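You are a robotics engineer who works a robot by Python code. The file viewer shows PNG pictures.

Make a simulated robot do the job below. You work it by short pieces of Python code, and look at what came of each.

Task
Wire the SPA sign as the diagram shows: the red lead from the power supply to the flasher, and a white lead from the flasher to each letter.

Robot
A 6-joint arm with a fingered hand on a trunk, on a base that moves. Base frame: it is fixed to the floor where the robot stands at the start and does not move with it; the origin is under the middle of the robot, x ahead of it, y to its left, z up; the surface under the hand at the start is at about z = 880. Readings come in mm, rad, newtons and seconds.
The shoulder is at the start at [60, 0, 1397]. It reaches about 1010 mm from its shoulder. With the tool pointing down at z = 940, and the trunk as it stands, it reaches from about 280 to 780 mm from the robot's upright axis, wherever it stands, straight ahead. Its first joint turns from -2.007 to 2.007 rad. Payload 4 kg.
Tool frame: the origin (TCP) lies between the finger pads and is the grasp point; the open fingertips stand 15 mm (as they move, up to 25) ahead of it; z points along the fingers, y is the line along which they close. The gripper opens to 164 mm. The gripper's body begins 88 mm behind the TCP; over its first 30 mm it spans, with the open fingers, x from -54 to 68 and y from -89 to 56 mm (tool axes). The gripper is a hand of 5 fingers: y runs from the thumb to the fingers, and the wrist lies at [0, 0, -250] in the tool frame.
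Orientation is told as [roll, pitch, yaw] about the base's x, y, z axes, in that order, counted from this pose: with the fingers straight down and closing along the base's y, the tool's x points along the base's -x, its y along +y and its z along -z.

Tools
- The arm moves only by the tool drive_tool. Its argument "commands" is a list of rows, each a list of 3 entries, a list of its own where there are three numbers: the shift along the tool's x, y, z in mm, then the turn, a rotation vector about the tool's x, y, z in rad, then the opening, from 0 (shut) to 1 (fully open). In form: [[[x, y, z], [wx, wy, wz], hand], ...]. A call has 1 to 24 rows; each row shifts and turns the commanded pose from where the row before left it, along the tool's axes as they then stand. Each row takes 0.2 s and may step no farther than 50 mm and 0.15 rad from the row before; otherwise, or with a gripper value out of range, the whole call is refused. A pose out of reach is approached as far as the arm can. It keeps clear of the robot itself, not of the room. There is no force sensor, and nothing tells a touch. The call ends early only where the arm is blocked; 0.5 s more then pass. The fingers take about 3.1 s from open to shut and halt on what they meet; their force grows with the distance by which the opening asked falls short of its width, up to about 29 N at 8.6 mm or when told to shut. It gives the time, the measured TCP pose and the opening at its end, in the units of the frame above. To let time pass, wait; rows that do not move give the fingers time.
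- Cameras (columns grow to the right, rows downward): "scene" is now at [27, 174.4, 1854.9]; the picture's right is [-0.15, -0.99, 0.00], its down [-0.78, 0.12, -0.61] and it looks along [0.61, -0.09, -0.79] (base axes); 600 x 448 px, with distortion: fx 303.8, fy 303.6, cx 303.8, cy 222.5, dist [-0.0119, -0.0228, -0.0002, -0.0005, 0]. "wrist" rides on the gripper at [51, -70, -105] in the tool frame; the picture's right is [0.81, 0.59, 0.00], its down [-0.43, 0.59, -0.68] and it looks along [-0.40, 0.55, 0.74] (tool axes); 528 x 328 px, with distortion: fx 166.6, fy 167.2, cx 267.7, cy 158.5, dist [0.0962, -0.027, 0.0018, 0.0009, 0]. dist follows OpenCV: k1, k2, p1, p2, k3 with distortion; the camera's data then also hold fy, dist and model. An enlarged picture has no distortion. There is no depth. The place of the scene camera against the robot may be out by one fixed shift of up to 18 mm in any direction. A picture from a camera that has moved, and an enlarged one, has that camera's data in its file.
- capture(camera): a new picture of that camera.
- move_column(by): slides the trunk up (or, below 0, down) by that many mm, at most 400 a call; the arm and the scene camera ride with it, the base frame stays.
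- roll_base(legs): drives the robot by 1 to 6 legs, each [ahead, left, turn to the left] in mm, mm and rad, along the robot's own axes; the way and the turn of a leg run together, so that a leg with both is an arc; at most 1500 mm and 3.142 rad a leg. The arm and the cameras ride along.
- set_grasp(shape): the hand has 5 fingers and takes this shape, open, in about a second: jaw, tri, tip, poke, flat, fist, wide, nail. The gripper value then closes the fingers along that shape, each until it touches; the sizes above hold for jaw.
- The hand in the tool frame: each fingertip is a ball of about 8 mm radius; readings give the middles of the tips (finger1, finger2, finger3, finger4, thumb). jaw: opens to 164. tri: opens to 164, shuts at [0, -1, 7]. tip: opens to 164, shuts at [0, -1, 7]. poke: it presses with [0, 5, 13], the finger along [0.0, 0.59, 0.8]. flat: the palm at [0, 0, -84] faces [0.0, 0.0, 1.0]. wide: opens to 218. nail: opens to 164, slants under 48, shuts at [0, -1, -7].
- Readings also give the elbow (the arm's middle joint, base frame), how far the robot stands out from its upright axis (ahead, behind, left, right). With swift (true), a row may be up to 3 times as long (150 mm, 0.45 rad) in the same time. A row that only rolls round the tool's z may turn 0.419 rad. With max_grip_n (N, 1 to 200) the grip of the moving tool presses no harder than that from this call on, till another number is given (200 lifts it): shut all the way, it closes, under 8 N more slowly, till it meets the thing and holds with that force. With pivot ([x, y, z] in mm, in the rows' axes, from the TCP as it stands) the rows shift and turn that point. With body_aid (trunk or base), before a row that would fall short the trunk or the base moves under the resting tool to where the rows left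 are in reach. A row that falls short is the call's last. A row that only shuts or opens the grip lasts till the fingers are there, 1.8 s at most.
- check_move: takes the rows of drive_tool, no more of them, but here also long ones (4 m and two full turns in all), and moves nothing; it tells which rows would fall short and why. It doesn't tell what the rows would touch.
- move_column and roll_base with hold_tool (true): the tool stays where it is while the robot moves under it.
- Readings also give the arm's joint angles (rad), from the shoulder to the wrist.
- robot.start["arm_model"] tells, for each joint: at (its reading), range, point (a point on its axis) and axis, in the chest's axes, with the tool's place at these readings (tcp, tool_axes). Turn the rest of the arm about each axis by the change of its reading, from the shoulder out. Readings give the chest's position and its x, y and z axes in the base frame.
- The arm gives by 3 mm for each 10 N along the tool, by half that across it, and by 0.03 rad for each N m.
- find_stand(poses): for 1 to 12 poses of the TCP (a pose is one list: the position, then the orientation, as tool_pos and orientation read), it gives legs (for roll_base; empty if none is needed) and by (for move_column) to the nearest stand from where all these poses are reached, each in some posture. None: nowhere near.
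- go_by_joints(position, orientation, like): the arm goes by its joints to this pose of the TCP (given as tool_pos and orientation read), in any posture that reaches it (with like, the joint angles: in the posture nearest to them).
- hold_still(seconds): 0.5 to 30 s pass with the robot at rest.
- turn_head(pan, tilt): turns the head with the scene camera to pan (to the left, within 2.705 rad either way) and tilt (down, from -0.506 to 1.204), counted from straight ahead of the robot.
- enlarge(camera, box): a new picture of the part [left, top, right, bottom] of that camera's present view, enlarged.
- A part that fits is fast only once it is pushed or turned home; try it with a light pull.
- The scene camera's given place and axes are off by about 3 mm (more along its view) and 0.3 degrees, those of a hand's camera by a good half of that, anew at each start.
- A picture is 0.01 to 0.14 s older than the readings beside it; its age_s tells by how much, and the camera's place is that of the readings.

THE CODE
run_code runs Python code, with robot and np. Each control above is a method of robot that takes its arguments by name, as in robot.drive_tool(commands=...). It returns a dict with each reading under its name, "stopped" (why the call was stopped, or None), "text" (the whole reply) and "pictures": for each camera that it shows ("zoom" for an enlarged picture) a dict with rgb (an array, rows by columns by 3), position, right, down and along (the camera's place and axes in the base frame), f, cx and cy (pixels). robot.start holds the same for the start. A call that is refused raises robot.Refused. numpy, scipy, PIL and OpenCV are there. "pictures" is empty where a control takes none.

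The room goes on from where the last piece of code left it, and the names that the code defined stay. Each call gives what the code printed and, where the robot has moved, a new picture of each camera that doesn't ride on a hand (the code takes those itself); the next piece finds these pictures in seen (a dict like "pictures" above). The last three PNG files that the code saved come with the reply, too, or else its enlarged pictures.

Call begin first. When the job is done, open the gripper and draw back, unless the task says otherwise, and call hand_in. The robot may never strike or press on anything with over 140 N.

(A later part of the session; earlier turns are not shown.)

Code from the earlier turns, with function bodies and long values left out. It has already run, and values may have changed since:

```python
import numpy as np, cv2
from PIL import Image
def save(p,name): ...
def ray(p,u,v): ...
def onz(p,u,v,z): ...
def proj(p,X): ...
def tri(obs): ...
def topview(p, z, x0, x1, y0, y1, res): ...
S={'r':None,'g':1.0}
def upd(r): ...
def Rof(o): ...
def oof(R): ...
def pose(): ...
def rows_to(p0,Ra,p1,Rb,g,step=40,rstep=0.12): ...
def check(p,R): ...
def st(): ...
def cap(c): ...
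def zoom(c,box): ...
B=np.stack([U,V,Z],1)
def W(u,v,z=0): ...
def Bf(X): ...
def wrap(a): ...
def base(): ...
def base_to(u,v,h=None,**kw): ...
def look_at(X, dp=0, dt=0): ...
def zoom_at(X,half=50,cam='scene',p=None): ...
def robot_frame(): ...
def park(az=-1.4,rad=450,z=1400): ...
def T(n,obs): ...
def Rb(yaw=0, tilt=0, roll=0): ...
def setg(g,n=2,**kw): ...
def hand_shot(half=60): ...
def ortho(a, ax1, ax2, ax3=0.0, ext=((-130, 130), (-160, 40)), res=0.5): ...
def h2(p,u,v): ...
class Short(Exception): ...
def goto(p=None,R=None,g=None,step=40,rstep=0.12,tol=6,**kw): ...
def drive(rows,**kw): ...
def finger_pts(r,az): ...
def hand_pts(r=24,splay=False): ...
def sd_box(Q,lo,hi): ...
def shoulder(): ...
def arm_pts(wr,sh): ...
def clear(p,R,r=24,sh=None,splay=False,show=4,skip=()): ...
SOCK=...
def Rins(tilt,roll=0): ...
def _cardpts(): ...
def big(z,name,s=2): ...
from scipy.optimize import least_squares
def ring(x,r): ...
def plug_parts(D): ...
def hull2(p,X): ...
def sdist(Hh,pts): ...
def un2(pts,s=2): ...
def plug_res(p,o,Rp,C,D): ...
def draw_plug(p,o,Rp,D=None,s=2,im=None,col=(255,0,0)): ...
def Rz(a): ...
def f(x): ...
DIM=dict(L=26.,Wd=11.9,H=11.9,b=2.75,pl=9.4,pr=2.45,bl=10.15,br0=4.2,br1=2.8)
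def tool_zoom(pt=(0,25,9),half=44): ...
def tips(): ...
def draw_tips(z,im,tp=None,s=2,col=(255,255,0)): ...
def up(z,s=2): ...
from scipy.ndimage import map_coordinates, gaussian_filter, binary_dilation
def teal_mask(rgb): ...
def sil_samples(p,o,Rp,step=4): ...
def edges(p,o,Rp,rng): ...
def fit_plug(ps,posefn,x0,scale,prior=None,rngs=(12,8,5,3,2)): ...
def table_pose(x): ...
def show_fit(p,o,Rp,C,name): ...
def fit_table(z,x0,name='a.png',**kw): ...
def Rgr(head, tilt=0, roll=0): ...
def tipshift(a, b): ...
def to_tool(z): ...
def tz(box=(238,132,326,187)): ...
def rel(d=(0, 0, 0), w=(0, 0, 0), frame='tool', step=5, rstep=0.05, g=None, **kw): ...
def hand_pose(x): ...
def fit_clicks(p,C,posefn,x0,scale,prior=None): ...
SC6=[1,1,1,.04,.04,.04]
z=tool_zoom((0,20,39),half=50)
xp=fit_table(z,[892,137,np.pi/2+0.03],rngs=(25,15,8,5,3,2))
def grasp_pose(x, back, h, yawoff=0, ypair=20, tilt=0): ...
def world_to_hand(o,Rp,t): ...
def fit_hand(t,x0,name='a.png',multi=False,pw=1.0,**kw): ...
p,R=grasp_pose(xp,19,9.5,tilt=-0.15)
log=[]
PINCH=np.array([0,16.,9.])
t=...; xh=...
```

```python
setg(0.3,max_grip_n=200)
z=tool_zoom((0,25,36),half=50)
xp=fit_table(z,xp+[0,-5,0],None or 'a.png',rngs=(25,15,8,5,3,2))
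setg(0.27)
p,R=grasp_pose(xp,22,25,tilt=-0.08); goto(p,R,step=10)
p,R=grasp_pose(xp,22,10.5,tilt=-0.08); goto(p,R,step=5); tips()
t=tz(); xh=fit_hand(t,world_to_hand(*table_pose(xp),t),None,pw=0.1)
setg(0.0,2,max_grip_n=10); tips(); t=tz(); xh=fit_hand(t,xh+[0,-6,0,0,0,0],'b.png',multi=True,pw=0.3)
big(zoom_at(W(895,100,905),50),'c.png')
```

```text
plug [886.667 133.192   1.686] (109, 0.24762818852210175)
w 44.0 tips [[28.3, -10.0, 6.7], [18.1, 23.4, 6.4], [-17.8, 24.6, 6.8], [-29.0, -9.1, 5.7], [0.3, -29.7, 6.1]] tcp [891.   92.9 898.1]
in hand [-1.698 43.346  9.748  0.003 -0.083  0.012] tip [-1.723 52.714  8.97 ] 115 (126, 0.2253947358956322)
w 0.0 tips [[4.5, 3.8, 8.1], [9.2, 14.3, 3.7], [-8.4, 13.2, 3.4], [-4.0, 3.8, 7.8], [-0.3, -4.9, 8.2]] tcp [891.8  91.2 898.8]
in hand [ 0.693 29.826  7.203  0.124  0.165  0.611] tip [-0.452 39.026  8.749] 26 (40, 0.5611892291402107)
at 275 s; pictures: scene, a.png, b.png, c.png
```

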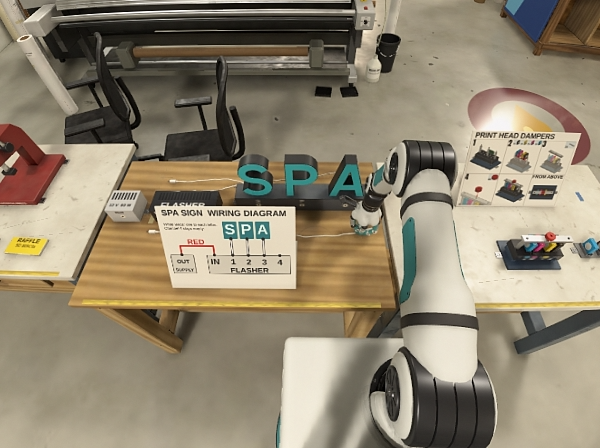

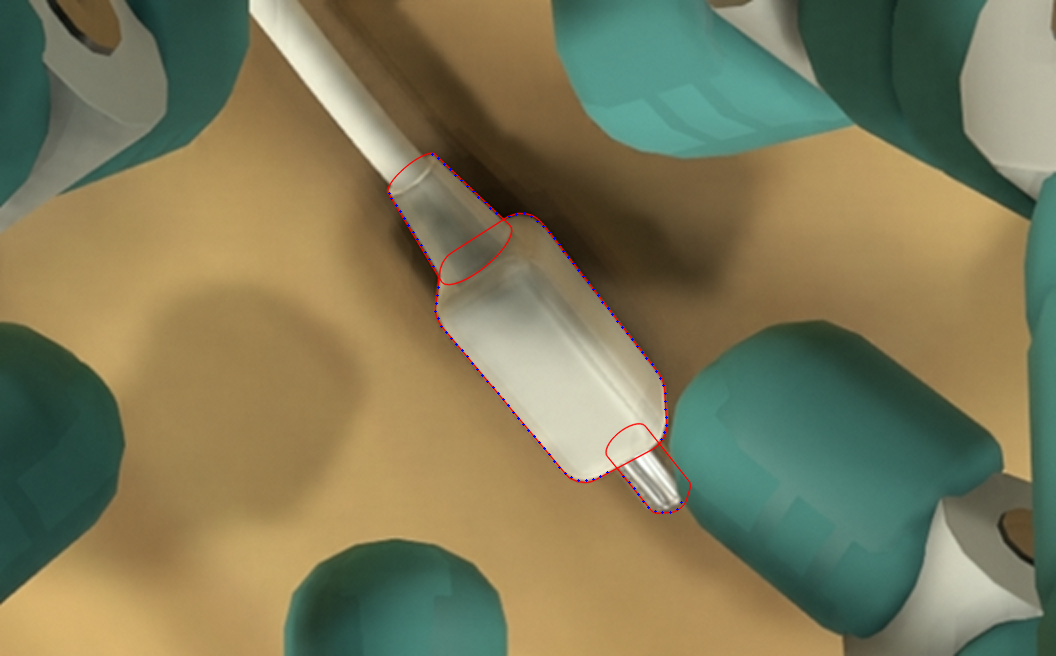

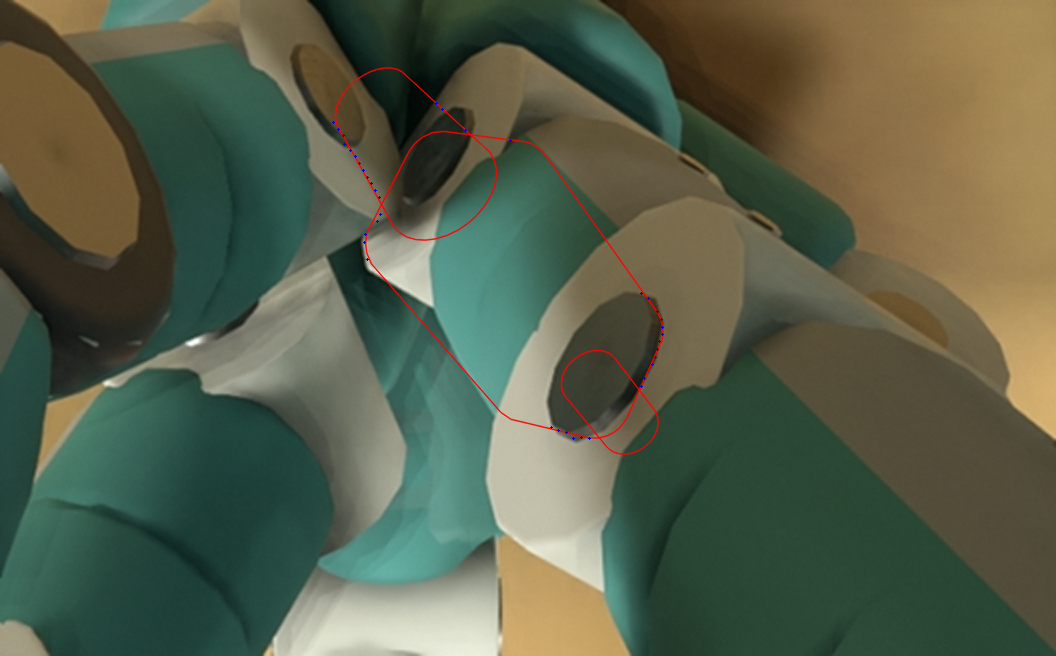

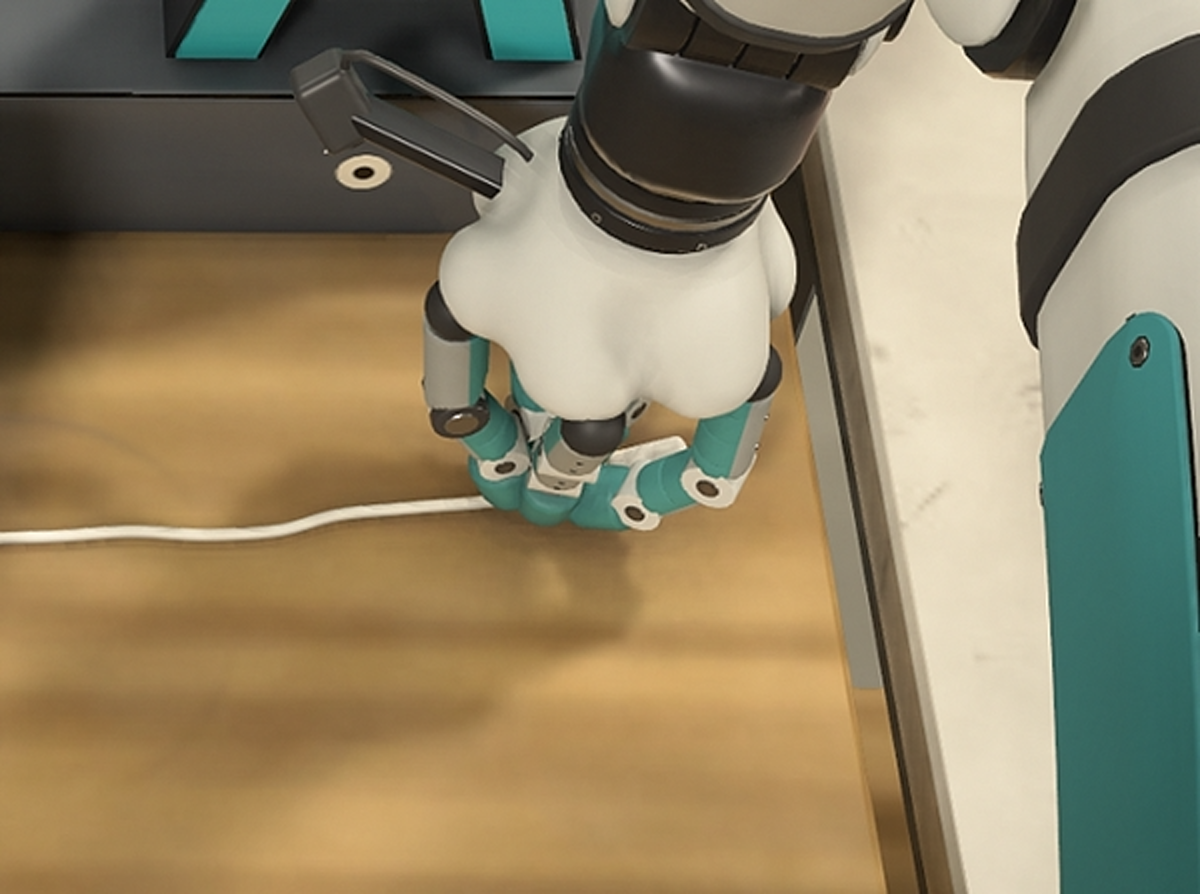

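```python
setg(0.3,2,max_grip_n=200); rel((0,0,26),frame='bench',step=9)
def locate(x0,name='a.png',half=50):
    w=cap('wrist'); o,Rp=table_pose(x0); z=zoom_at(o-12*Rp[:,0],half,'wrist',w); best=None
    for d in [(0,0,0),(0,6,0),(0,-6,0),(5,0,0),(-5,0,0),(0,12,0),(0,-12,0),(0,0,0.2),(0,0,-0.2),(5,6,0),(-5,6,0),(5,-6,0),(-5,-6,0)]:
        c,s=np.cos(x0[2]),np.sin(x0[2]); s0=np.array(x0,float)+[d[1]*c-d[0]*s,d[1]*s+d[0]*c,d[2]]
        try: x,Cs,q=fit_plug(z,table_pose,s0,[1,1,0.04],rngs=(20,12,8,5,3,2))
        except Exception: continue
        sc=(np.abs(plug_res(z,*table_pose(x),Cs[0],DIM))<0.7).sum()/len(sil_samples(z,*table_pose(x)))
        if best is None or sc>best[0]: best=(sc,x,Cs,q)
        if sc>0.7: break
    sc,x,Cs,q=best
    if name: show_fit(z,*table_pose(x),Cs[0],name)
    print('plug',x,round(sc,2),q); S['lastz']=z; S['sc']=sc; return x
xp=locate(xp)
assert S['sc']>0.6
setg(0.27)
p,R=grasp_pose(xp,22,25,tilt=-0.08); goto(p,R,step=10)
p,R=grasp_pose(xp,22,10.5,tilt=-0.08); goto(p,R,step=5); tips()
t=tz(); xh=fit_hand(t,world_to_hand(*table_pose(xp),t),None,pw=0.1)
setg(0.14,1); tips(); t=tz(); xh=fit_hand(t,xh+[0,-6,0,0,0,0],'b.png',multi=True,pw=0.3)
rel((0,0,25),frame='bench',step=8); tips(); t=tz(); xh=fit_hand(t,xh,'c.png',multi=True,pw=0.3)
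```

```text
plug [884.438 137.509   1.712] 0.74 (85, 0.23510476436172892)
w 43.2 tips [[28.2, -9.4, 7.2], [16.7, 23.7, 6.6], [-16.4, 24.0, 7.1], [-28.3, -10.8, 7.3], [-0.3, -30.4, 7.7]] tcp [890.7  96.  897.9]
in hand [-0.72  43.291 10.213 -0.001 -0.072  0.005] tip [-0.707 52.667  9.534] 125 (133, 0.2247679218163967)
w 21.4 tips [[17.9, -6.8, 6.7], [13.6, 16.0, 6.2], [-13.6, 15.3, 7.5], [-17.6, -5.9, 7.0], [0.1, -20.3, 6.5]] tcp [889.7  96.4 899.4]
in hand [ 0.981 41.163  9.865 -0.027 -0.108  0.079] tip [ 1.23  50.504  8.847] 77 (83, 0.08196755989051928)
w 22.7 tips [[17.9, -6.8, 6.7], [11.8, 15.6, 7.2], [-12.1, 16.2, 6.7], [-17.6, -5.9, 7.0], [0.1, -20.3, 6.5]] tcp [891.1  96.7 923.2]
in hand [-0.317 43.239 10.567  0.008 -0.112  0.143] tip [-0.39  52.579  9.512] 73 (79, 0.0679624647377859)
at 282 s; pictures: scene, a.png, b.png, c.png
```

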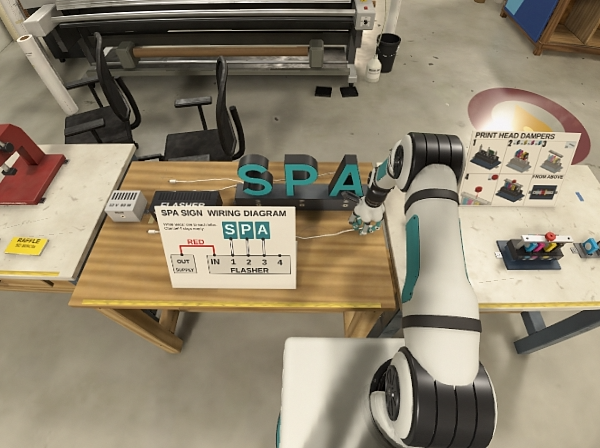

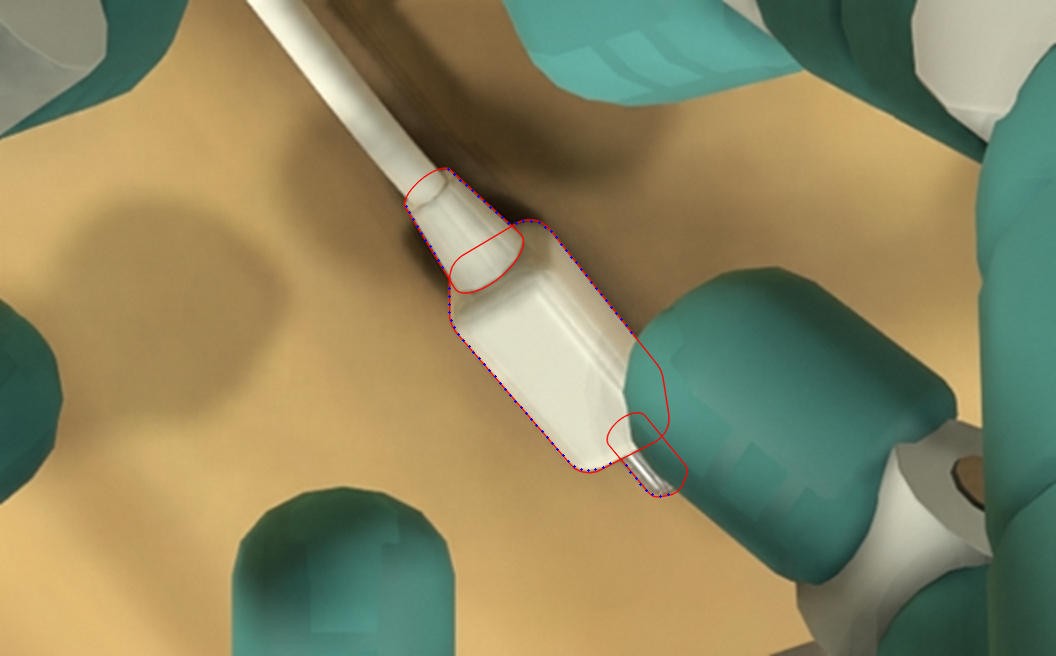

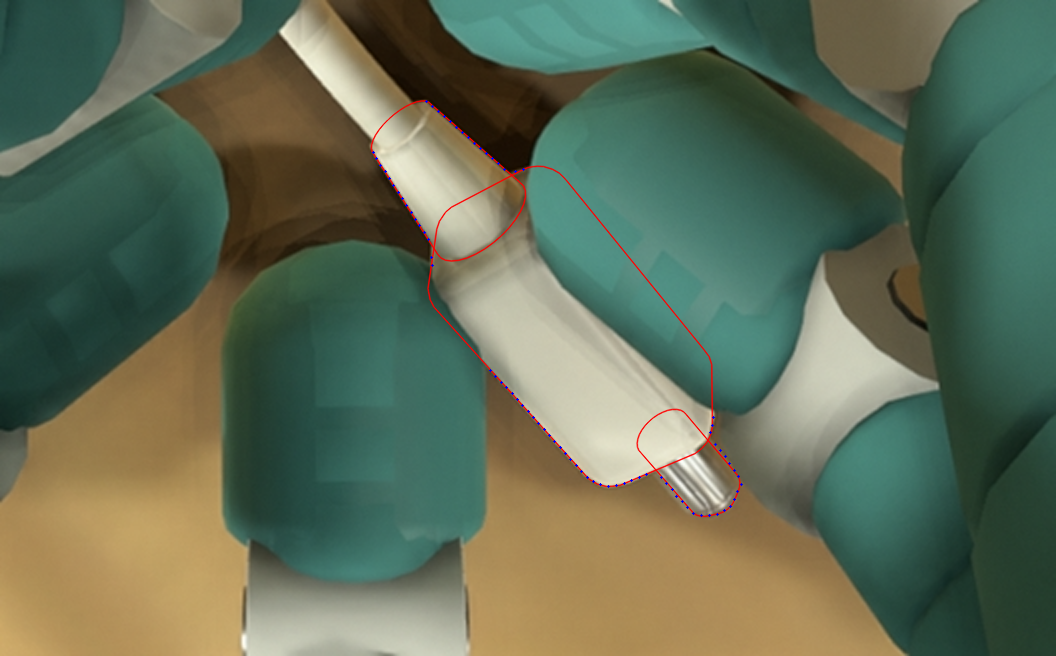

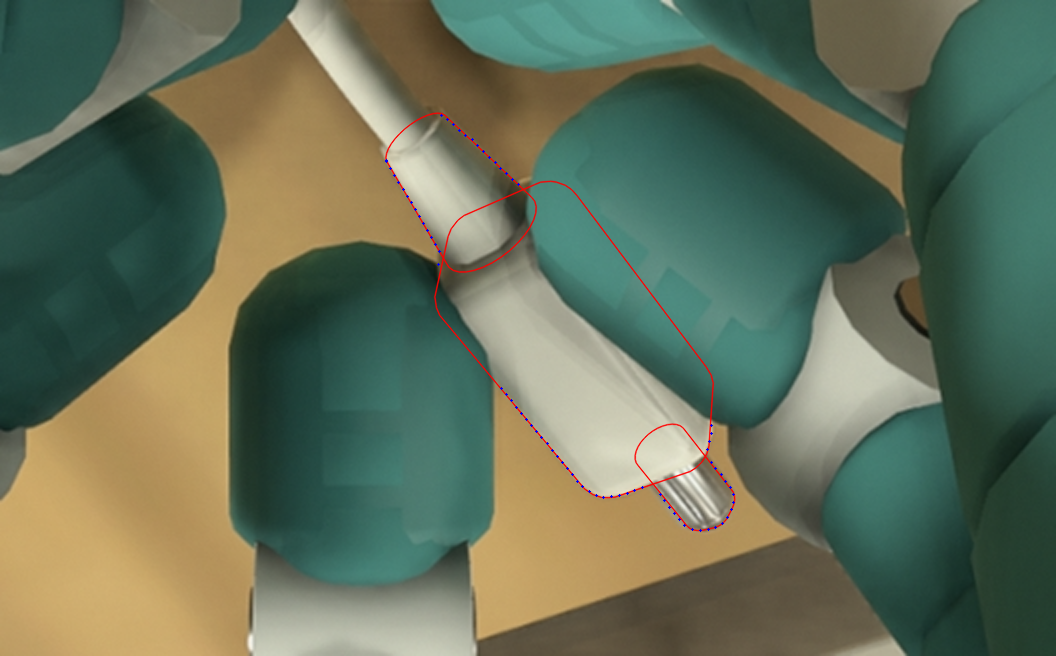

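```python
PINCH=np.array([0,20.,12.])
xh[5]=0
rel((0,0,40),frame='bench',step=10); tips(); t=tz(); xh=fit_hand(t,xh,'a.png',multi=True,pw=0.3)
rel((0,0,60),frame='bench',step=10); tips(); t=tz(); xh=fit_hand(t,xh,'b.png',multi=True,pw=0.3)
big(zoom_at(W(895,30,925),90),'c.png')
```

```text
w 22.4 tips [[17.9, -6.8, 6.7], [11.8, 15.6, 7.2], [-12.1, 16.2, 6.7], [-17.6, -5.9, 7.0], [0.1, -20.3, 6.5]] tcp [890.7  96.4 963.6]
in hand [-0.517 42.514  9.994  0.011 -0.121  0.122] tip [-0.62  51.845  8.863] 74 (79, 0.09826424402816819)
w 22.9 tips [[17.9, -6.8, 6.7], [11.7, 16.4, 6.0], [-11.6, 16.6, 6.1], [-17.6, -5.9, 7.0], [0.1, -20.3, 6.5]] tcp [ 891.4   97.2 1024.5]
in hand [ 1.721 42.34   6.437 -0.093 -0.302  0.288] tip [ 2.557 51.275  3.64 ] 64 (77, 0.22237374247524122)
at 286 s; pictures: scene, a.png, b.png, c.png
```

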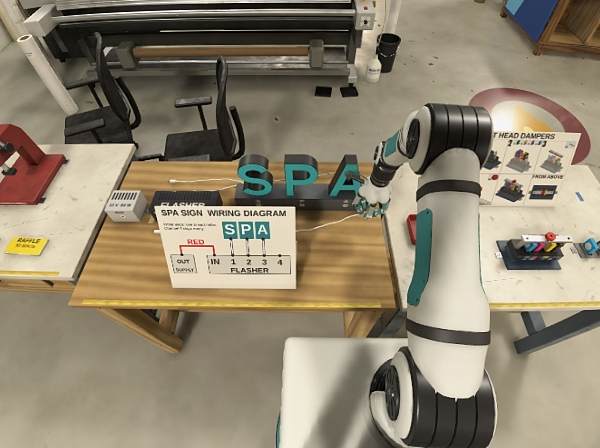

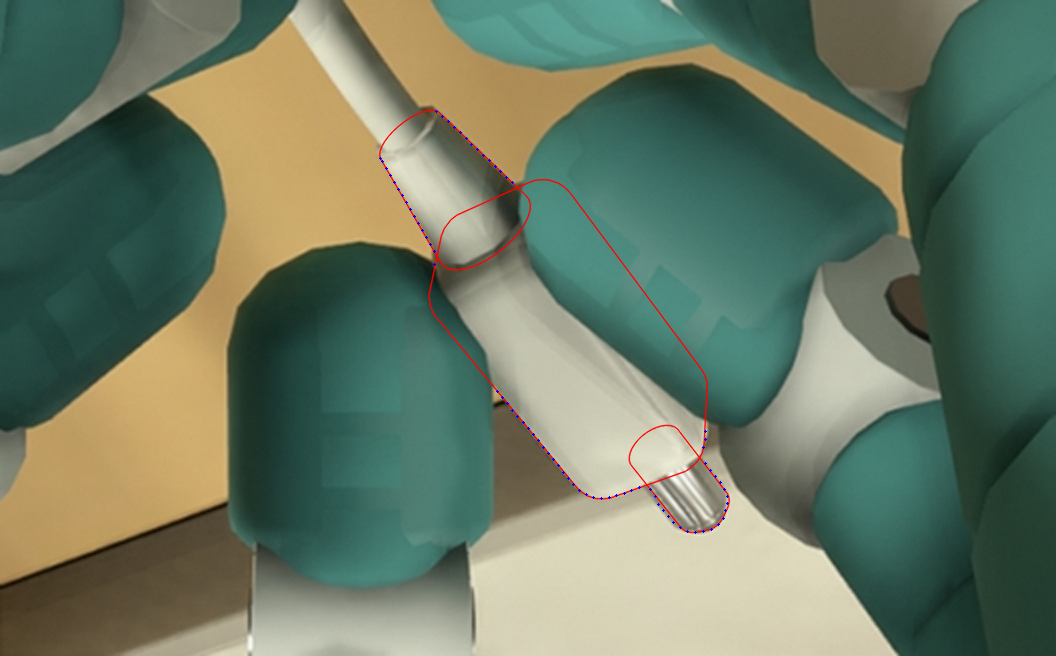

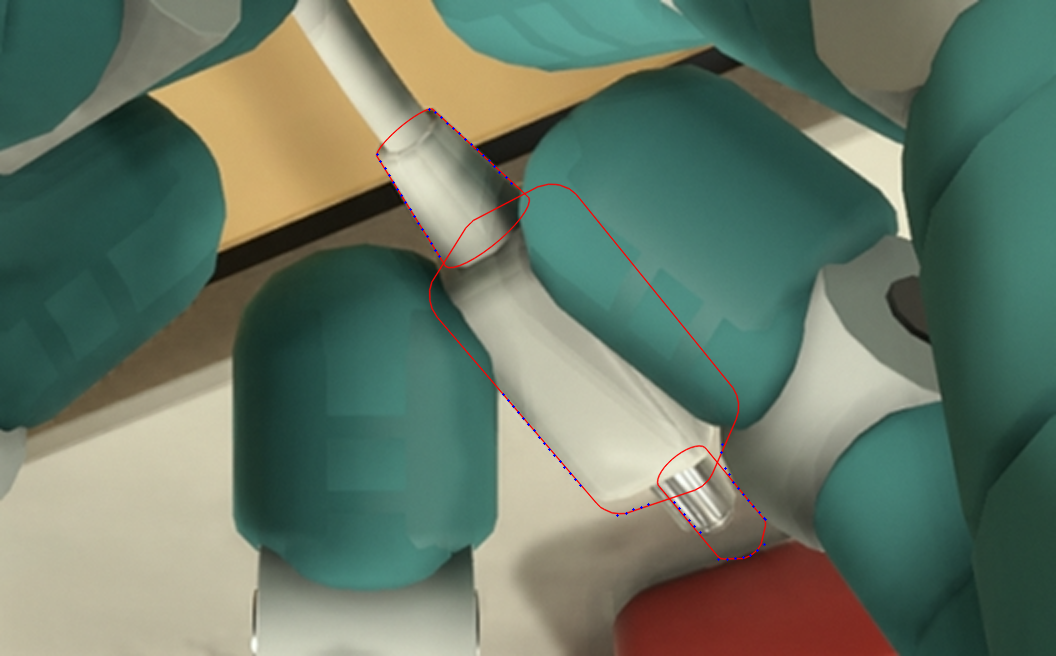

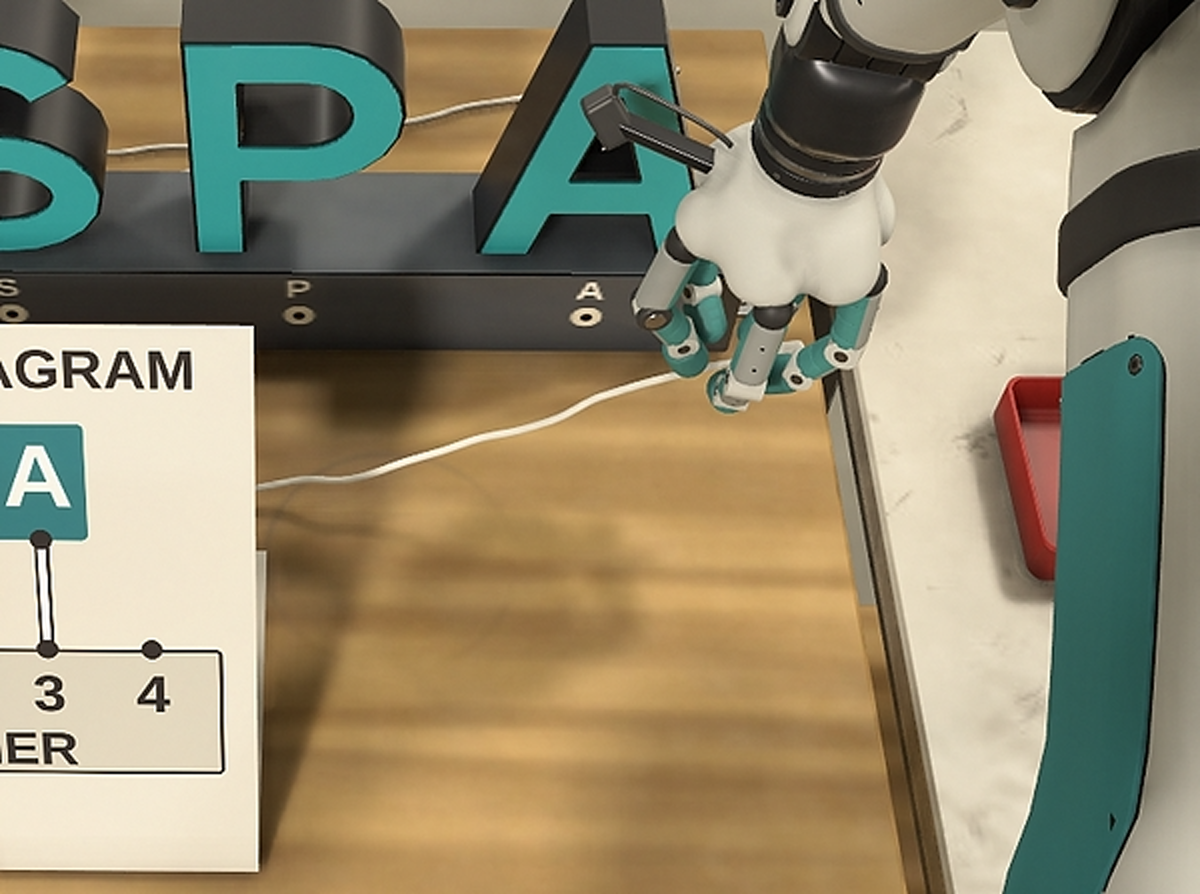

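```python
xh=np.array([-0.5,42.5,10,0.01,-0.12,0.1])
goto(W(900,75,965),Rgr(np.pi/2+0.5,-0.08),step=15,rstep=0.06)
goto(W(880,42,935),Rgr(np.pi,-0.08),step=15,rstep=0.06); tips()
t=tz((246,140,334,195)); xh=fit_hand(t,xh,'a.png',multi=True,pw=0.3)
w=cap('wrist'); save(w,'b.png'); print(proj(w,W(*SOCK['A'])))
big(zoom_at(W(895,0,925),90),'c.png')
```

```text
w 22.4 tips [[17.9, -6.8, 6.7], [12.9, 16.2, 7.1], [-11.9, 16.3, 6.9], [-17.6, -5.9, 7.0], [0.1, -20.3, 6.5]] tcp [878.6  41.6 935.7]
in hand [ 1.001 41.574  7.731 -0.008 -0.118  0.446] tip [ 1.076 50.908  6.623] 68 (78, 0.2325357673833123)
[[312.272 187.21 ]]
at 291 s; pictures: scene, a.png, b.png, c.png
```

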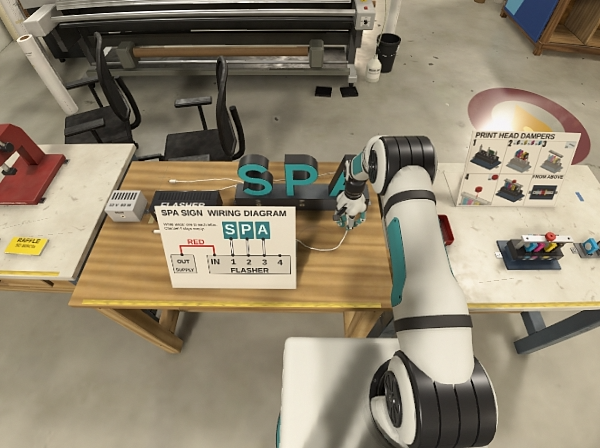

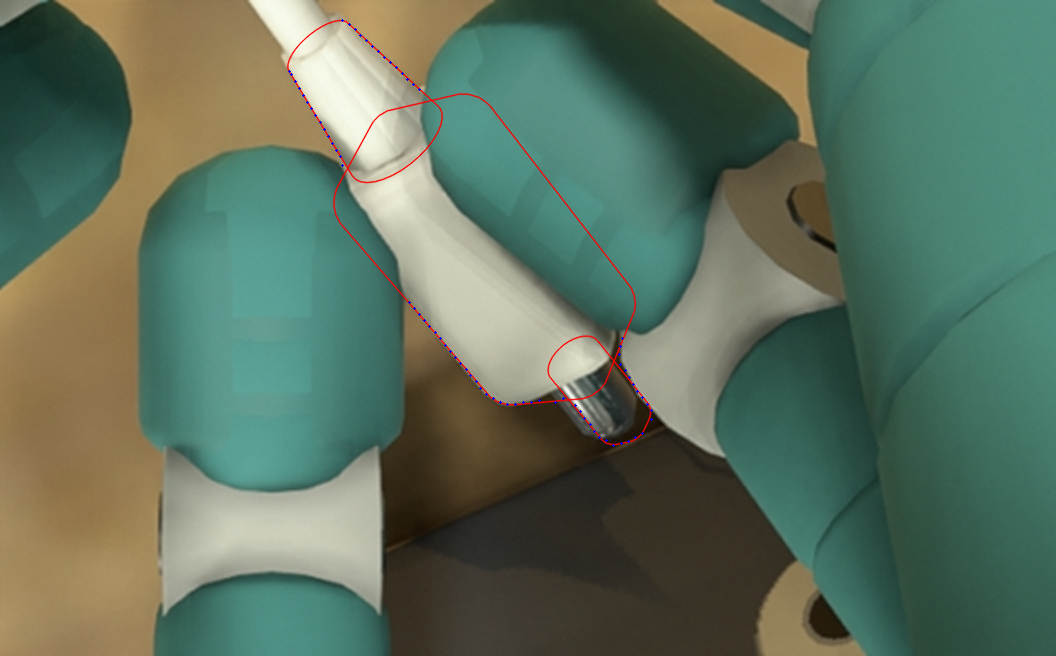

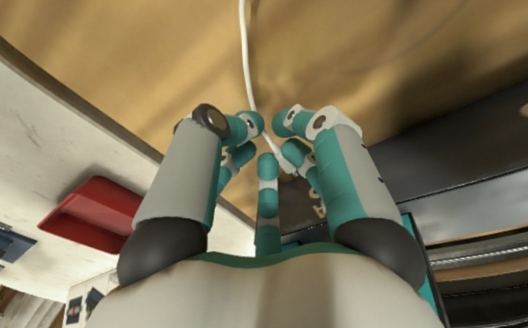

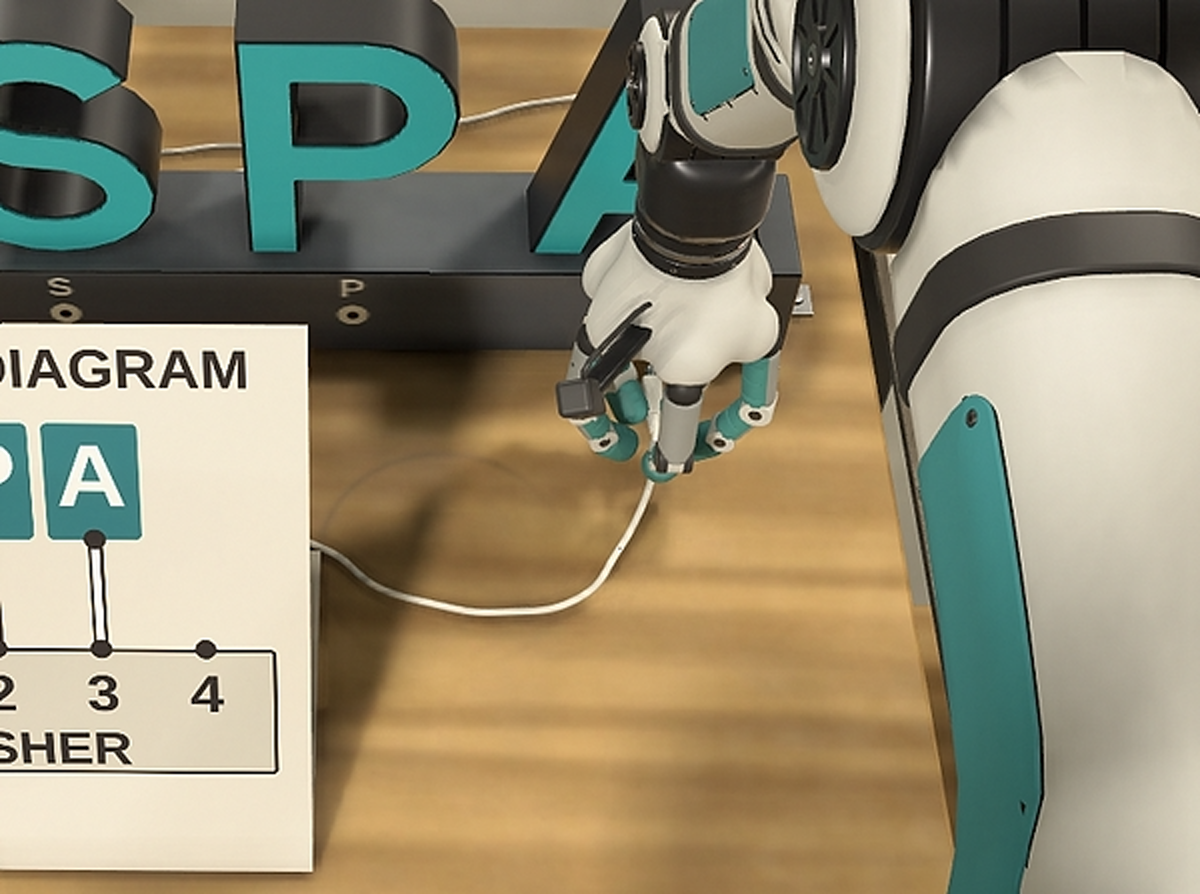

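```python
sv=[]
for i,(u,v,zz) in enumerate([(880,28,935),(862,34,920),(900,15,950)]):
    goto(W(u,v,zz),Rgr(np.pi,-0.08),step=10)
    w=cap('wrist'); z=zoom_at(W(*SOCK['A']),44,'wrist',w); sv.append(z); big(z,'abc'[i]+'.png'); print(Bf(z['position']),proj(z,W(*SOCK['A']))*2)
```

```text
[ 941.874  -24.314 1044.5  ] [[535.99  333.982]]
[ 919.865  -16.613 1031.5  ] [[530.289 328.631]]
[ 962.266  -34.553 1061.3  ] [[528.961 329.903]]
at 295 s; pictures: scene, a.png, b.png, c.png
```

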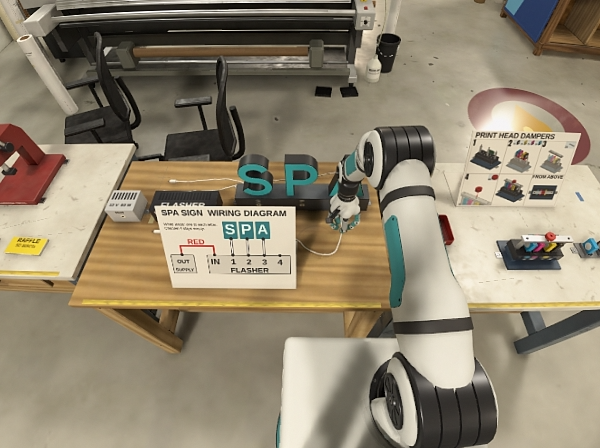

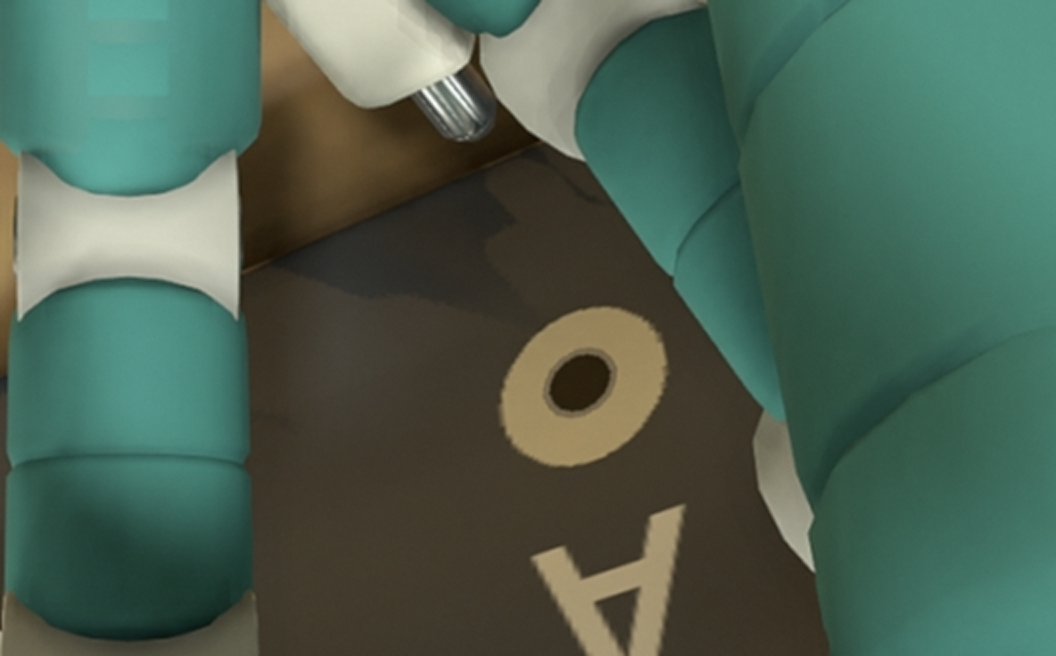

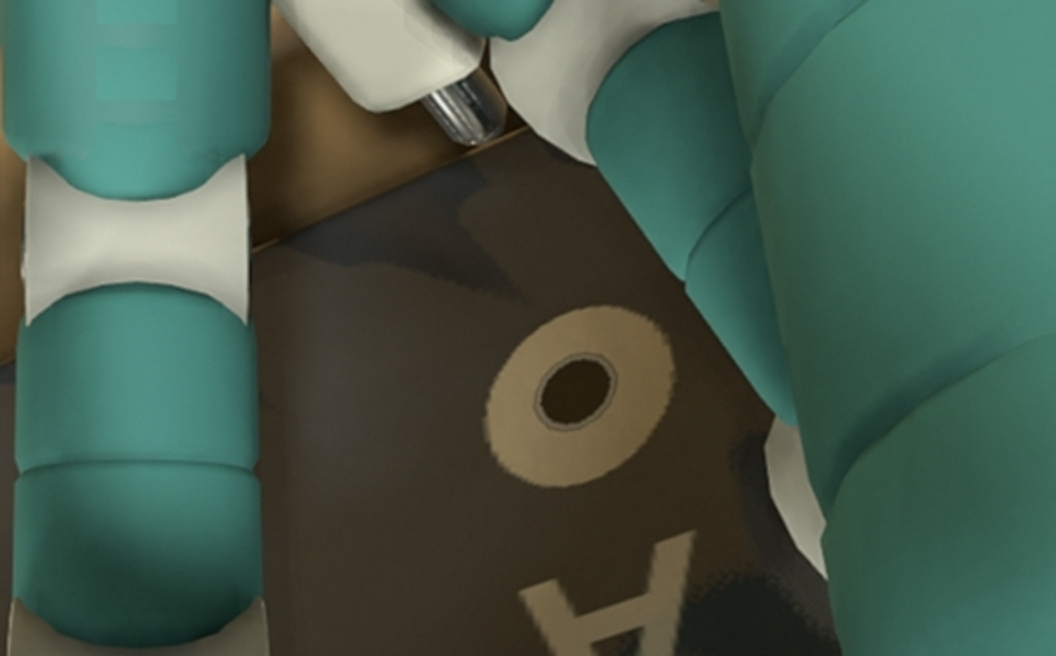

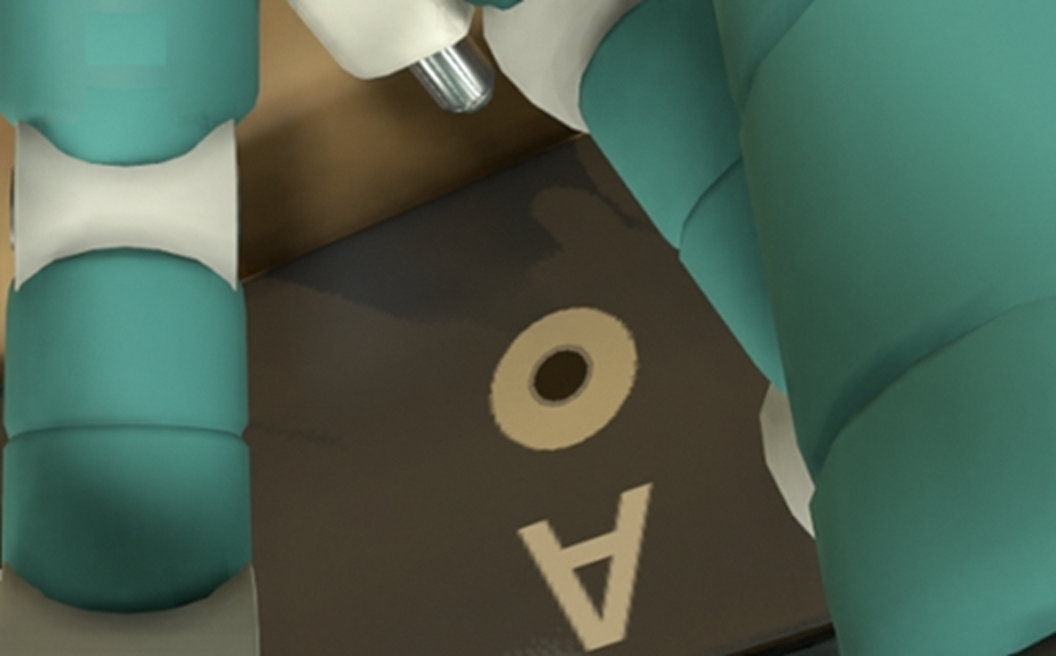

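```python
def circ(c,Rf,rad,n=72):
    a=np.linspace(0,2*np.pi,n,endpoint=False); return c+rad*(np.outer(np.cos(a),Rf[:,1])+np.outer(np.sin(a),Rf[:,2]))
def ring_edges(p,c,Rf,rad,rng,sign=-1,thr=3.0):
    rgb=np.asarray(p['rgb']).astype(np.float32); Lm=gaussian_filter(cv2.cvtColor(rgb/255,cv2.COLOR_RGB2Lab)[...,0],0.9); tm=teal_mask(rgb); Hh,Ww=tm.shape
    P=proj(p,circ(c,Rf,rad)); cc=proj(p,c)[0]; t=np.roll(P,-1,0)-np.roll(P,1,0); n=np.stack([t[:,1],-t[:,0]],1); n/=np.linalg.norm(n,axis=1)[:,None]; n*=np.sign(((P-cc)*n).sum(1))[:,None]
    ts=np.arange(-rng,rng+.01,0.25); out=[]
    for a,b in zip(P,n):
        Q=a+ts[:,None]*b
        if Q.min()<2 or Q[:,0].max()>Ww-3 or Q[:,1].max()>Hh-3: continue
        prof=map_coordinates(Lm,[Q[:,1],Q[:,0]],order=1); g=sign*np.gradient(prof)*4
        g[tm[np.round(Q[:,1]).astype(int),np.round(Q[:,0]).astype(int)]]=0; i=g.argmax()
        if g[i]>thr and 0<i<len(ts)-1 and g[i-1]>0 and g[i+1]>0: out.append(Q[i])
    return np.array(out).reshape(-1,2)
def ring_res(p,c,Rf,rad,E): return sdist(hull2(p,circ(c,Rf,rad,120)),E) if len(E) else np.zeros(0)
cl=[(580,382),(575,391),(560,376)]
X=T('A',[h2(p,*c) for p,c in zip(sv,cl)])
x=np.r_[X,9.]
for rng in (10,5,3):
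    Es=[ring_edges(p,B@x[:3],B,x[3],rng) for p in sv]
    s=least_squares(lambda y:np.concatenate([ring_res(p,B@y[:3],B,y[3],E) for p,E in zip(sv,Es)]),x,loss='cauchy',f_scale=3); x=s.x
print(x,[len(E) for E in Es])
for p,c in zip(sv,cl):
    o,w=ray(*h2(p,*c))
    for U0 in (781,783):
        c0=o+w*(U0-Bf(o)[0])/Bf(w)[0]; y=np.r_[Bf(c0)[1:],9]
        for rng in (10,5,3):
            E=ring_edges(p,W(U0,y[0],y[1]),B,y[2],rng); s=least_squares(lambda y:ring_res(p,W(U0,y[0],y[1]),B,y[2],E),y,loss='cauchy'); y=s.x
        print(U0,y,np.abs(s.fun).mean(),'hole centre',Bf(c0))
print(Bf(onz(*h2(sv[0],400,205),880)),Bf(onz(*h2(sv[1],400,182),880)),Bf(onz(*h2(sv[2],400,210),880)))
```

```text
A [784.5  40.6 914. ] [0.58, 0.32, 0.45]
[773.184  45.204 904.861   9.808] [62, 72, 71]
781 [ 41.334 911.263   9.324] 0.20777141292074555 hole centre [781.     41.447 910.942]
783 [ 40.52  912.918   9.208] 0.20793849385764746 hole centre [783.     40.629 912.602]
781 [ 41.951 911.724   9.332] 0.23290016163287072 hole centre [781.     42.11  911.398]
783 [ 41.105 913.452   9.2  ] 0.2355789926739736 hole centre [783.     41.265 913.128]
781 [ 42.328 911.174   9.302] 0.1889140310055706 hole centre [781.     42.54  910.961]
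783 [ 41.476 912.827   9.198] 0.19305704105885338 hole centre [783.     41.689 912.62 ]
[784.257  58.861 880.   ] [784.267  56.527 880.   ] [785.023  59.429 880.   ]
at 295 s; pictures: none, as the robot has not moved
```

```python
SOCK['A']=(784.5,40.5,914)
goto(W(900,80,945),Rgr(np.pi/2+0.6,-0.08),step=12,rstep=0.06)
goto(W(897,125,920),Rgr(np.pi/2,-0.08),step=12,rstep=0.06)
goto(W(897,130,899.5),Rgr(np.pi/2,-0.08),step=5); tips()
setg(0.3,1); rel((0,0,26),frame='bench',step=9)
xA=locate([897,172,np.pi/2])
goto(W(930,110,1150),Rgr(np.pi/2)); goto(W(1060,100,1350),Rgr(np.pi*0.9)); st()
big(zoom_at(W(895,-300,925),200),'b.png')
```

```text
w 22.3 tips [[17.9, -6.8, 6.7], [11.1, 15.9, 7.1], [-12.0, 16.0, 6.4], [-17.6, -5.9, 7.0], [0.1, -20.3, 6.5]] tcp [896.9 129.6 898.9]
plug [896.524 184.062   1.54 ] 0.69 (75, 0.2760056566318003)
{'clock': 309.7, 'tool_pos': [983.8, 407.6, 1349.1], 'orientation': [0.0, -0.001, 1.555], 'gripper_width': 48.3, 'joint angles': [0.082, 0.028, 0.0, 2.019, 0.0, 1.096, 0.227], 'robot x, y, heading': [1460.3, 515.1, -2.849], 'trunk travel left (down, up)': [-926.0, 64.0], 'stands out': [558.0, 330.0, 320.0, 308.0]}
at 310 s; pictures: scene, a.png, b.png
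```

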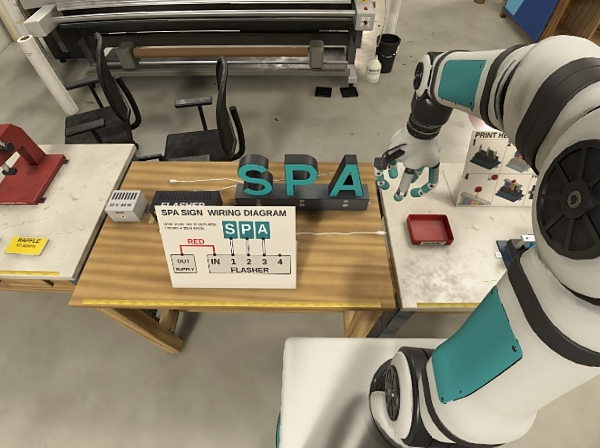

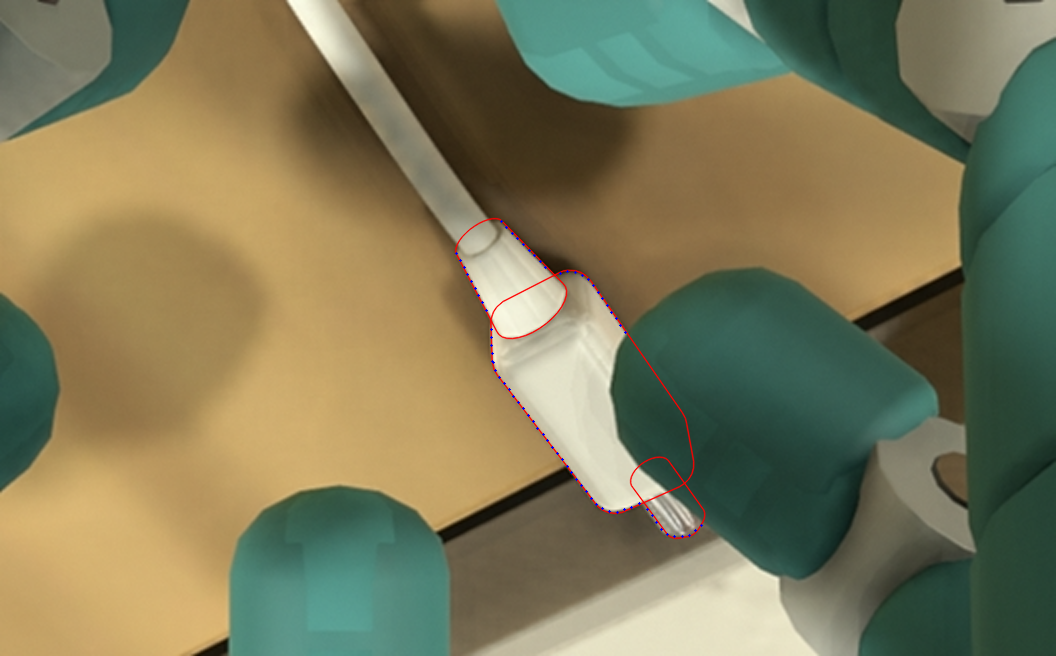

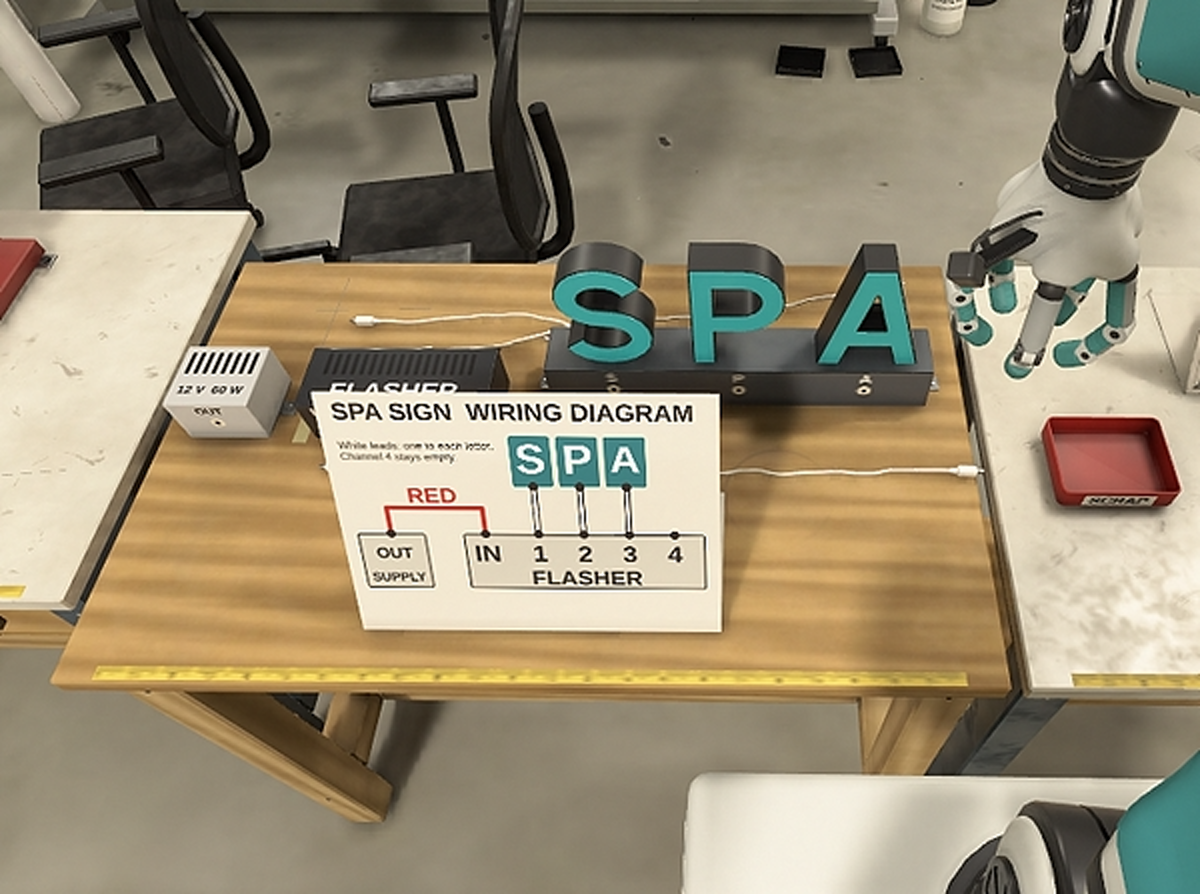

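```python
def tuck():
    o,Rr=robot_frame(); h=base()[2]
    goto(o+Rr@np.array([450,0,1400.]),Rgr(h))
def go_back(v_end=0,u_end=130):
    base_to(1690,base()[1],np.pi); base_to(1690,1880,np.pi); base_to(-50,1900,np.pi); base_to(-50,1900,np.pi/2+0.01); base_to(-50,1900,0); base_to(20,400,0); base_to(u_end,v_end,0)
def go_front(v_end=0,u_end=1600):
    base_to(20,max(base()[1],100),0); base_to(-50,1900,0); base_to(1650,1880,0); base_to(1650,1880,np.pi/2+0.01); base_to(1650,1880,np.pi); base_to(1690,1200,np.pi); base_to(1690,0,np.pi); base_to(u_end,v_end,np.pi)
tuck(); st()
go_back(50,100)
upd(robot.turn_head(pan=-0.3,tilt=1.0)); st()
```

```text
{'clock': 310.7, 'tool_pos': [1031.1, 386.1, 1400.8], 'orientation': [-0.003, 0.002, 1.864], 'gripper_width': 48.3, 'joint angles': [0.003, -0.126, 0.0, 2.047, 0.002, 1.222, -0.003], 'robot x, y, heading': [1460.3, 515.1, -2.849], 'trunk travel left (down, up)': [-926.0, 64.0], 'stands out': [513.0, 330.0, 320.0, 308.0]}
base [1687.684   62.328   -3.138]
base [1695.384 1883.326   -3.138]
base [ -32.793 1906.454    3.135]
base [ -53.058 1896.673    1.564]
base [ -50.339 1899.395    0.006]
base [ 27.997 398.022   0.004]
base [98.338 53.484 -0.003]
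{'clock': 353.6, 'tool_pos': [509.2, 209.2, 1399.5], 'orientation': [0.002, -0.001, -1.277], 'gripper_width': 48.3, 'joint angles': [0.003, -0.126, 0.0, 2.049, 0.002, 1.218, -0.003], 'robot x, y, heading': [78.5, 79.7, 0.295], 'trunk travel left (down, up)': [-926.0, 64.0], 'stands out': [513.0, 320.0, 308.0, 318.0]}
at 354 s; pictures: scene
```

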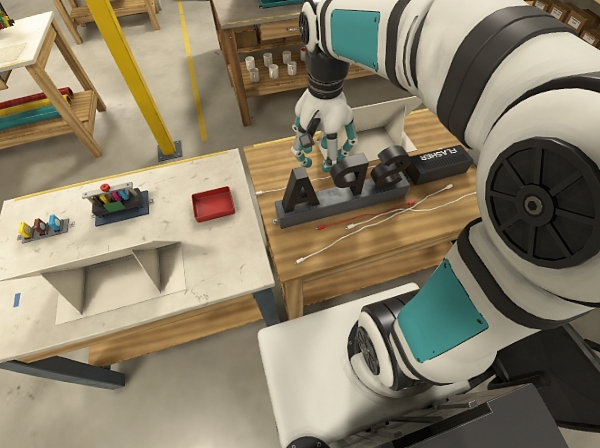

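```python
park(-0.9,470,1400)
upd(robot.turn_head(pan=-0.45,tilt=1.0))
s0=cap('scene')
zb=zoom_at(W(650,-280,885),125); big(zb,'a.png')
zc=zoom_at(W(660,-360,885),50); big(zc,'b.png')
def benchview(p,z,u0,u1,v0,v1,res,name=None,grid=50):
    us=np.arange(u0,u1,res); vs=np.arange(v0,v1,res); Uu,Vv=np.meshgrid(us,vs,indexing='ij')
    P=np.stack([Uu.ravel(),Vv.ravel(),np.full(Uu.size,z)],1)@B.T
    m=proj(p,P).reshape(Uu.shape+(2,)).astype(np.float32); im=cv2.remap(np.asarray(p['rgb']),m[...,0],m[...,1],cv2.INTER_CUBIC).copy()
    ov=im.copy()
    for u in range(int(np.ceil(u0/grid))*grid,int(u1),grid): cv2.line(ov,(0,int((u-u0)/res)),(im.shape[1],int((u-u0)/res)),(0,0,255),1)
    for v in range(int(np.ceil(v0/grid))*grid,int(v1),grid): cv2.line(ov,(int((v-v0)/res),0),(int((v-v0)/res),im.shape[0]),(0,0,255),1)
    im=cv2.addWeighted(im,0.75,ov,0.25,0)
    for u in range(int(np.ceil(u0/grid))*grid,int(u1),grid): cv2.putText(im,str(u),(2,int((u-u0)/res)-2),0,0.4,(0,0,255),1)
    for v in range(int(np.ceil(v0/grid))*grid,int(v1),grid): cv2.putText(im,str(v),(int((v-v0)/res)+2,12),0,0.4,(0,0,255),1)
    if name: Image.fromarray(im).save(name)
    return im
benchview(zb,884,480,800,-760,220,0.8,'c.png');
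```

```text
at 358 s; pictures: scene, a.png, b.png, c.png
```

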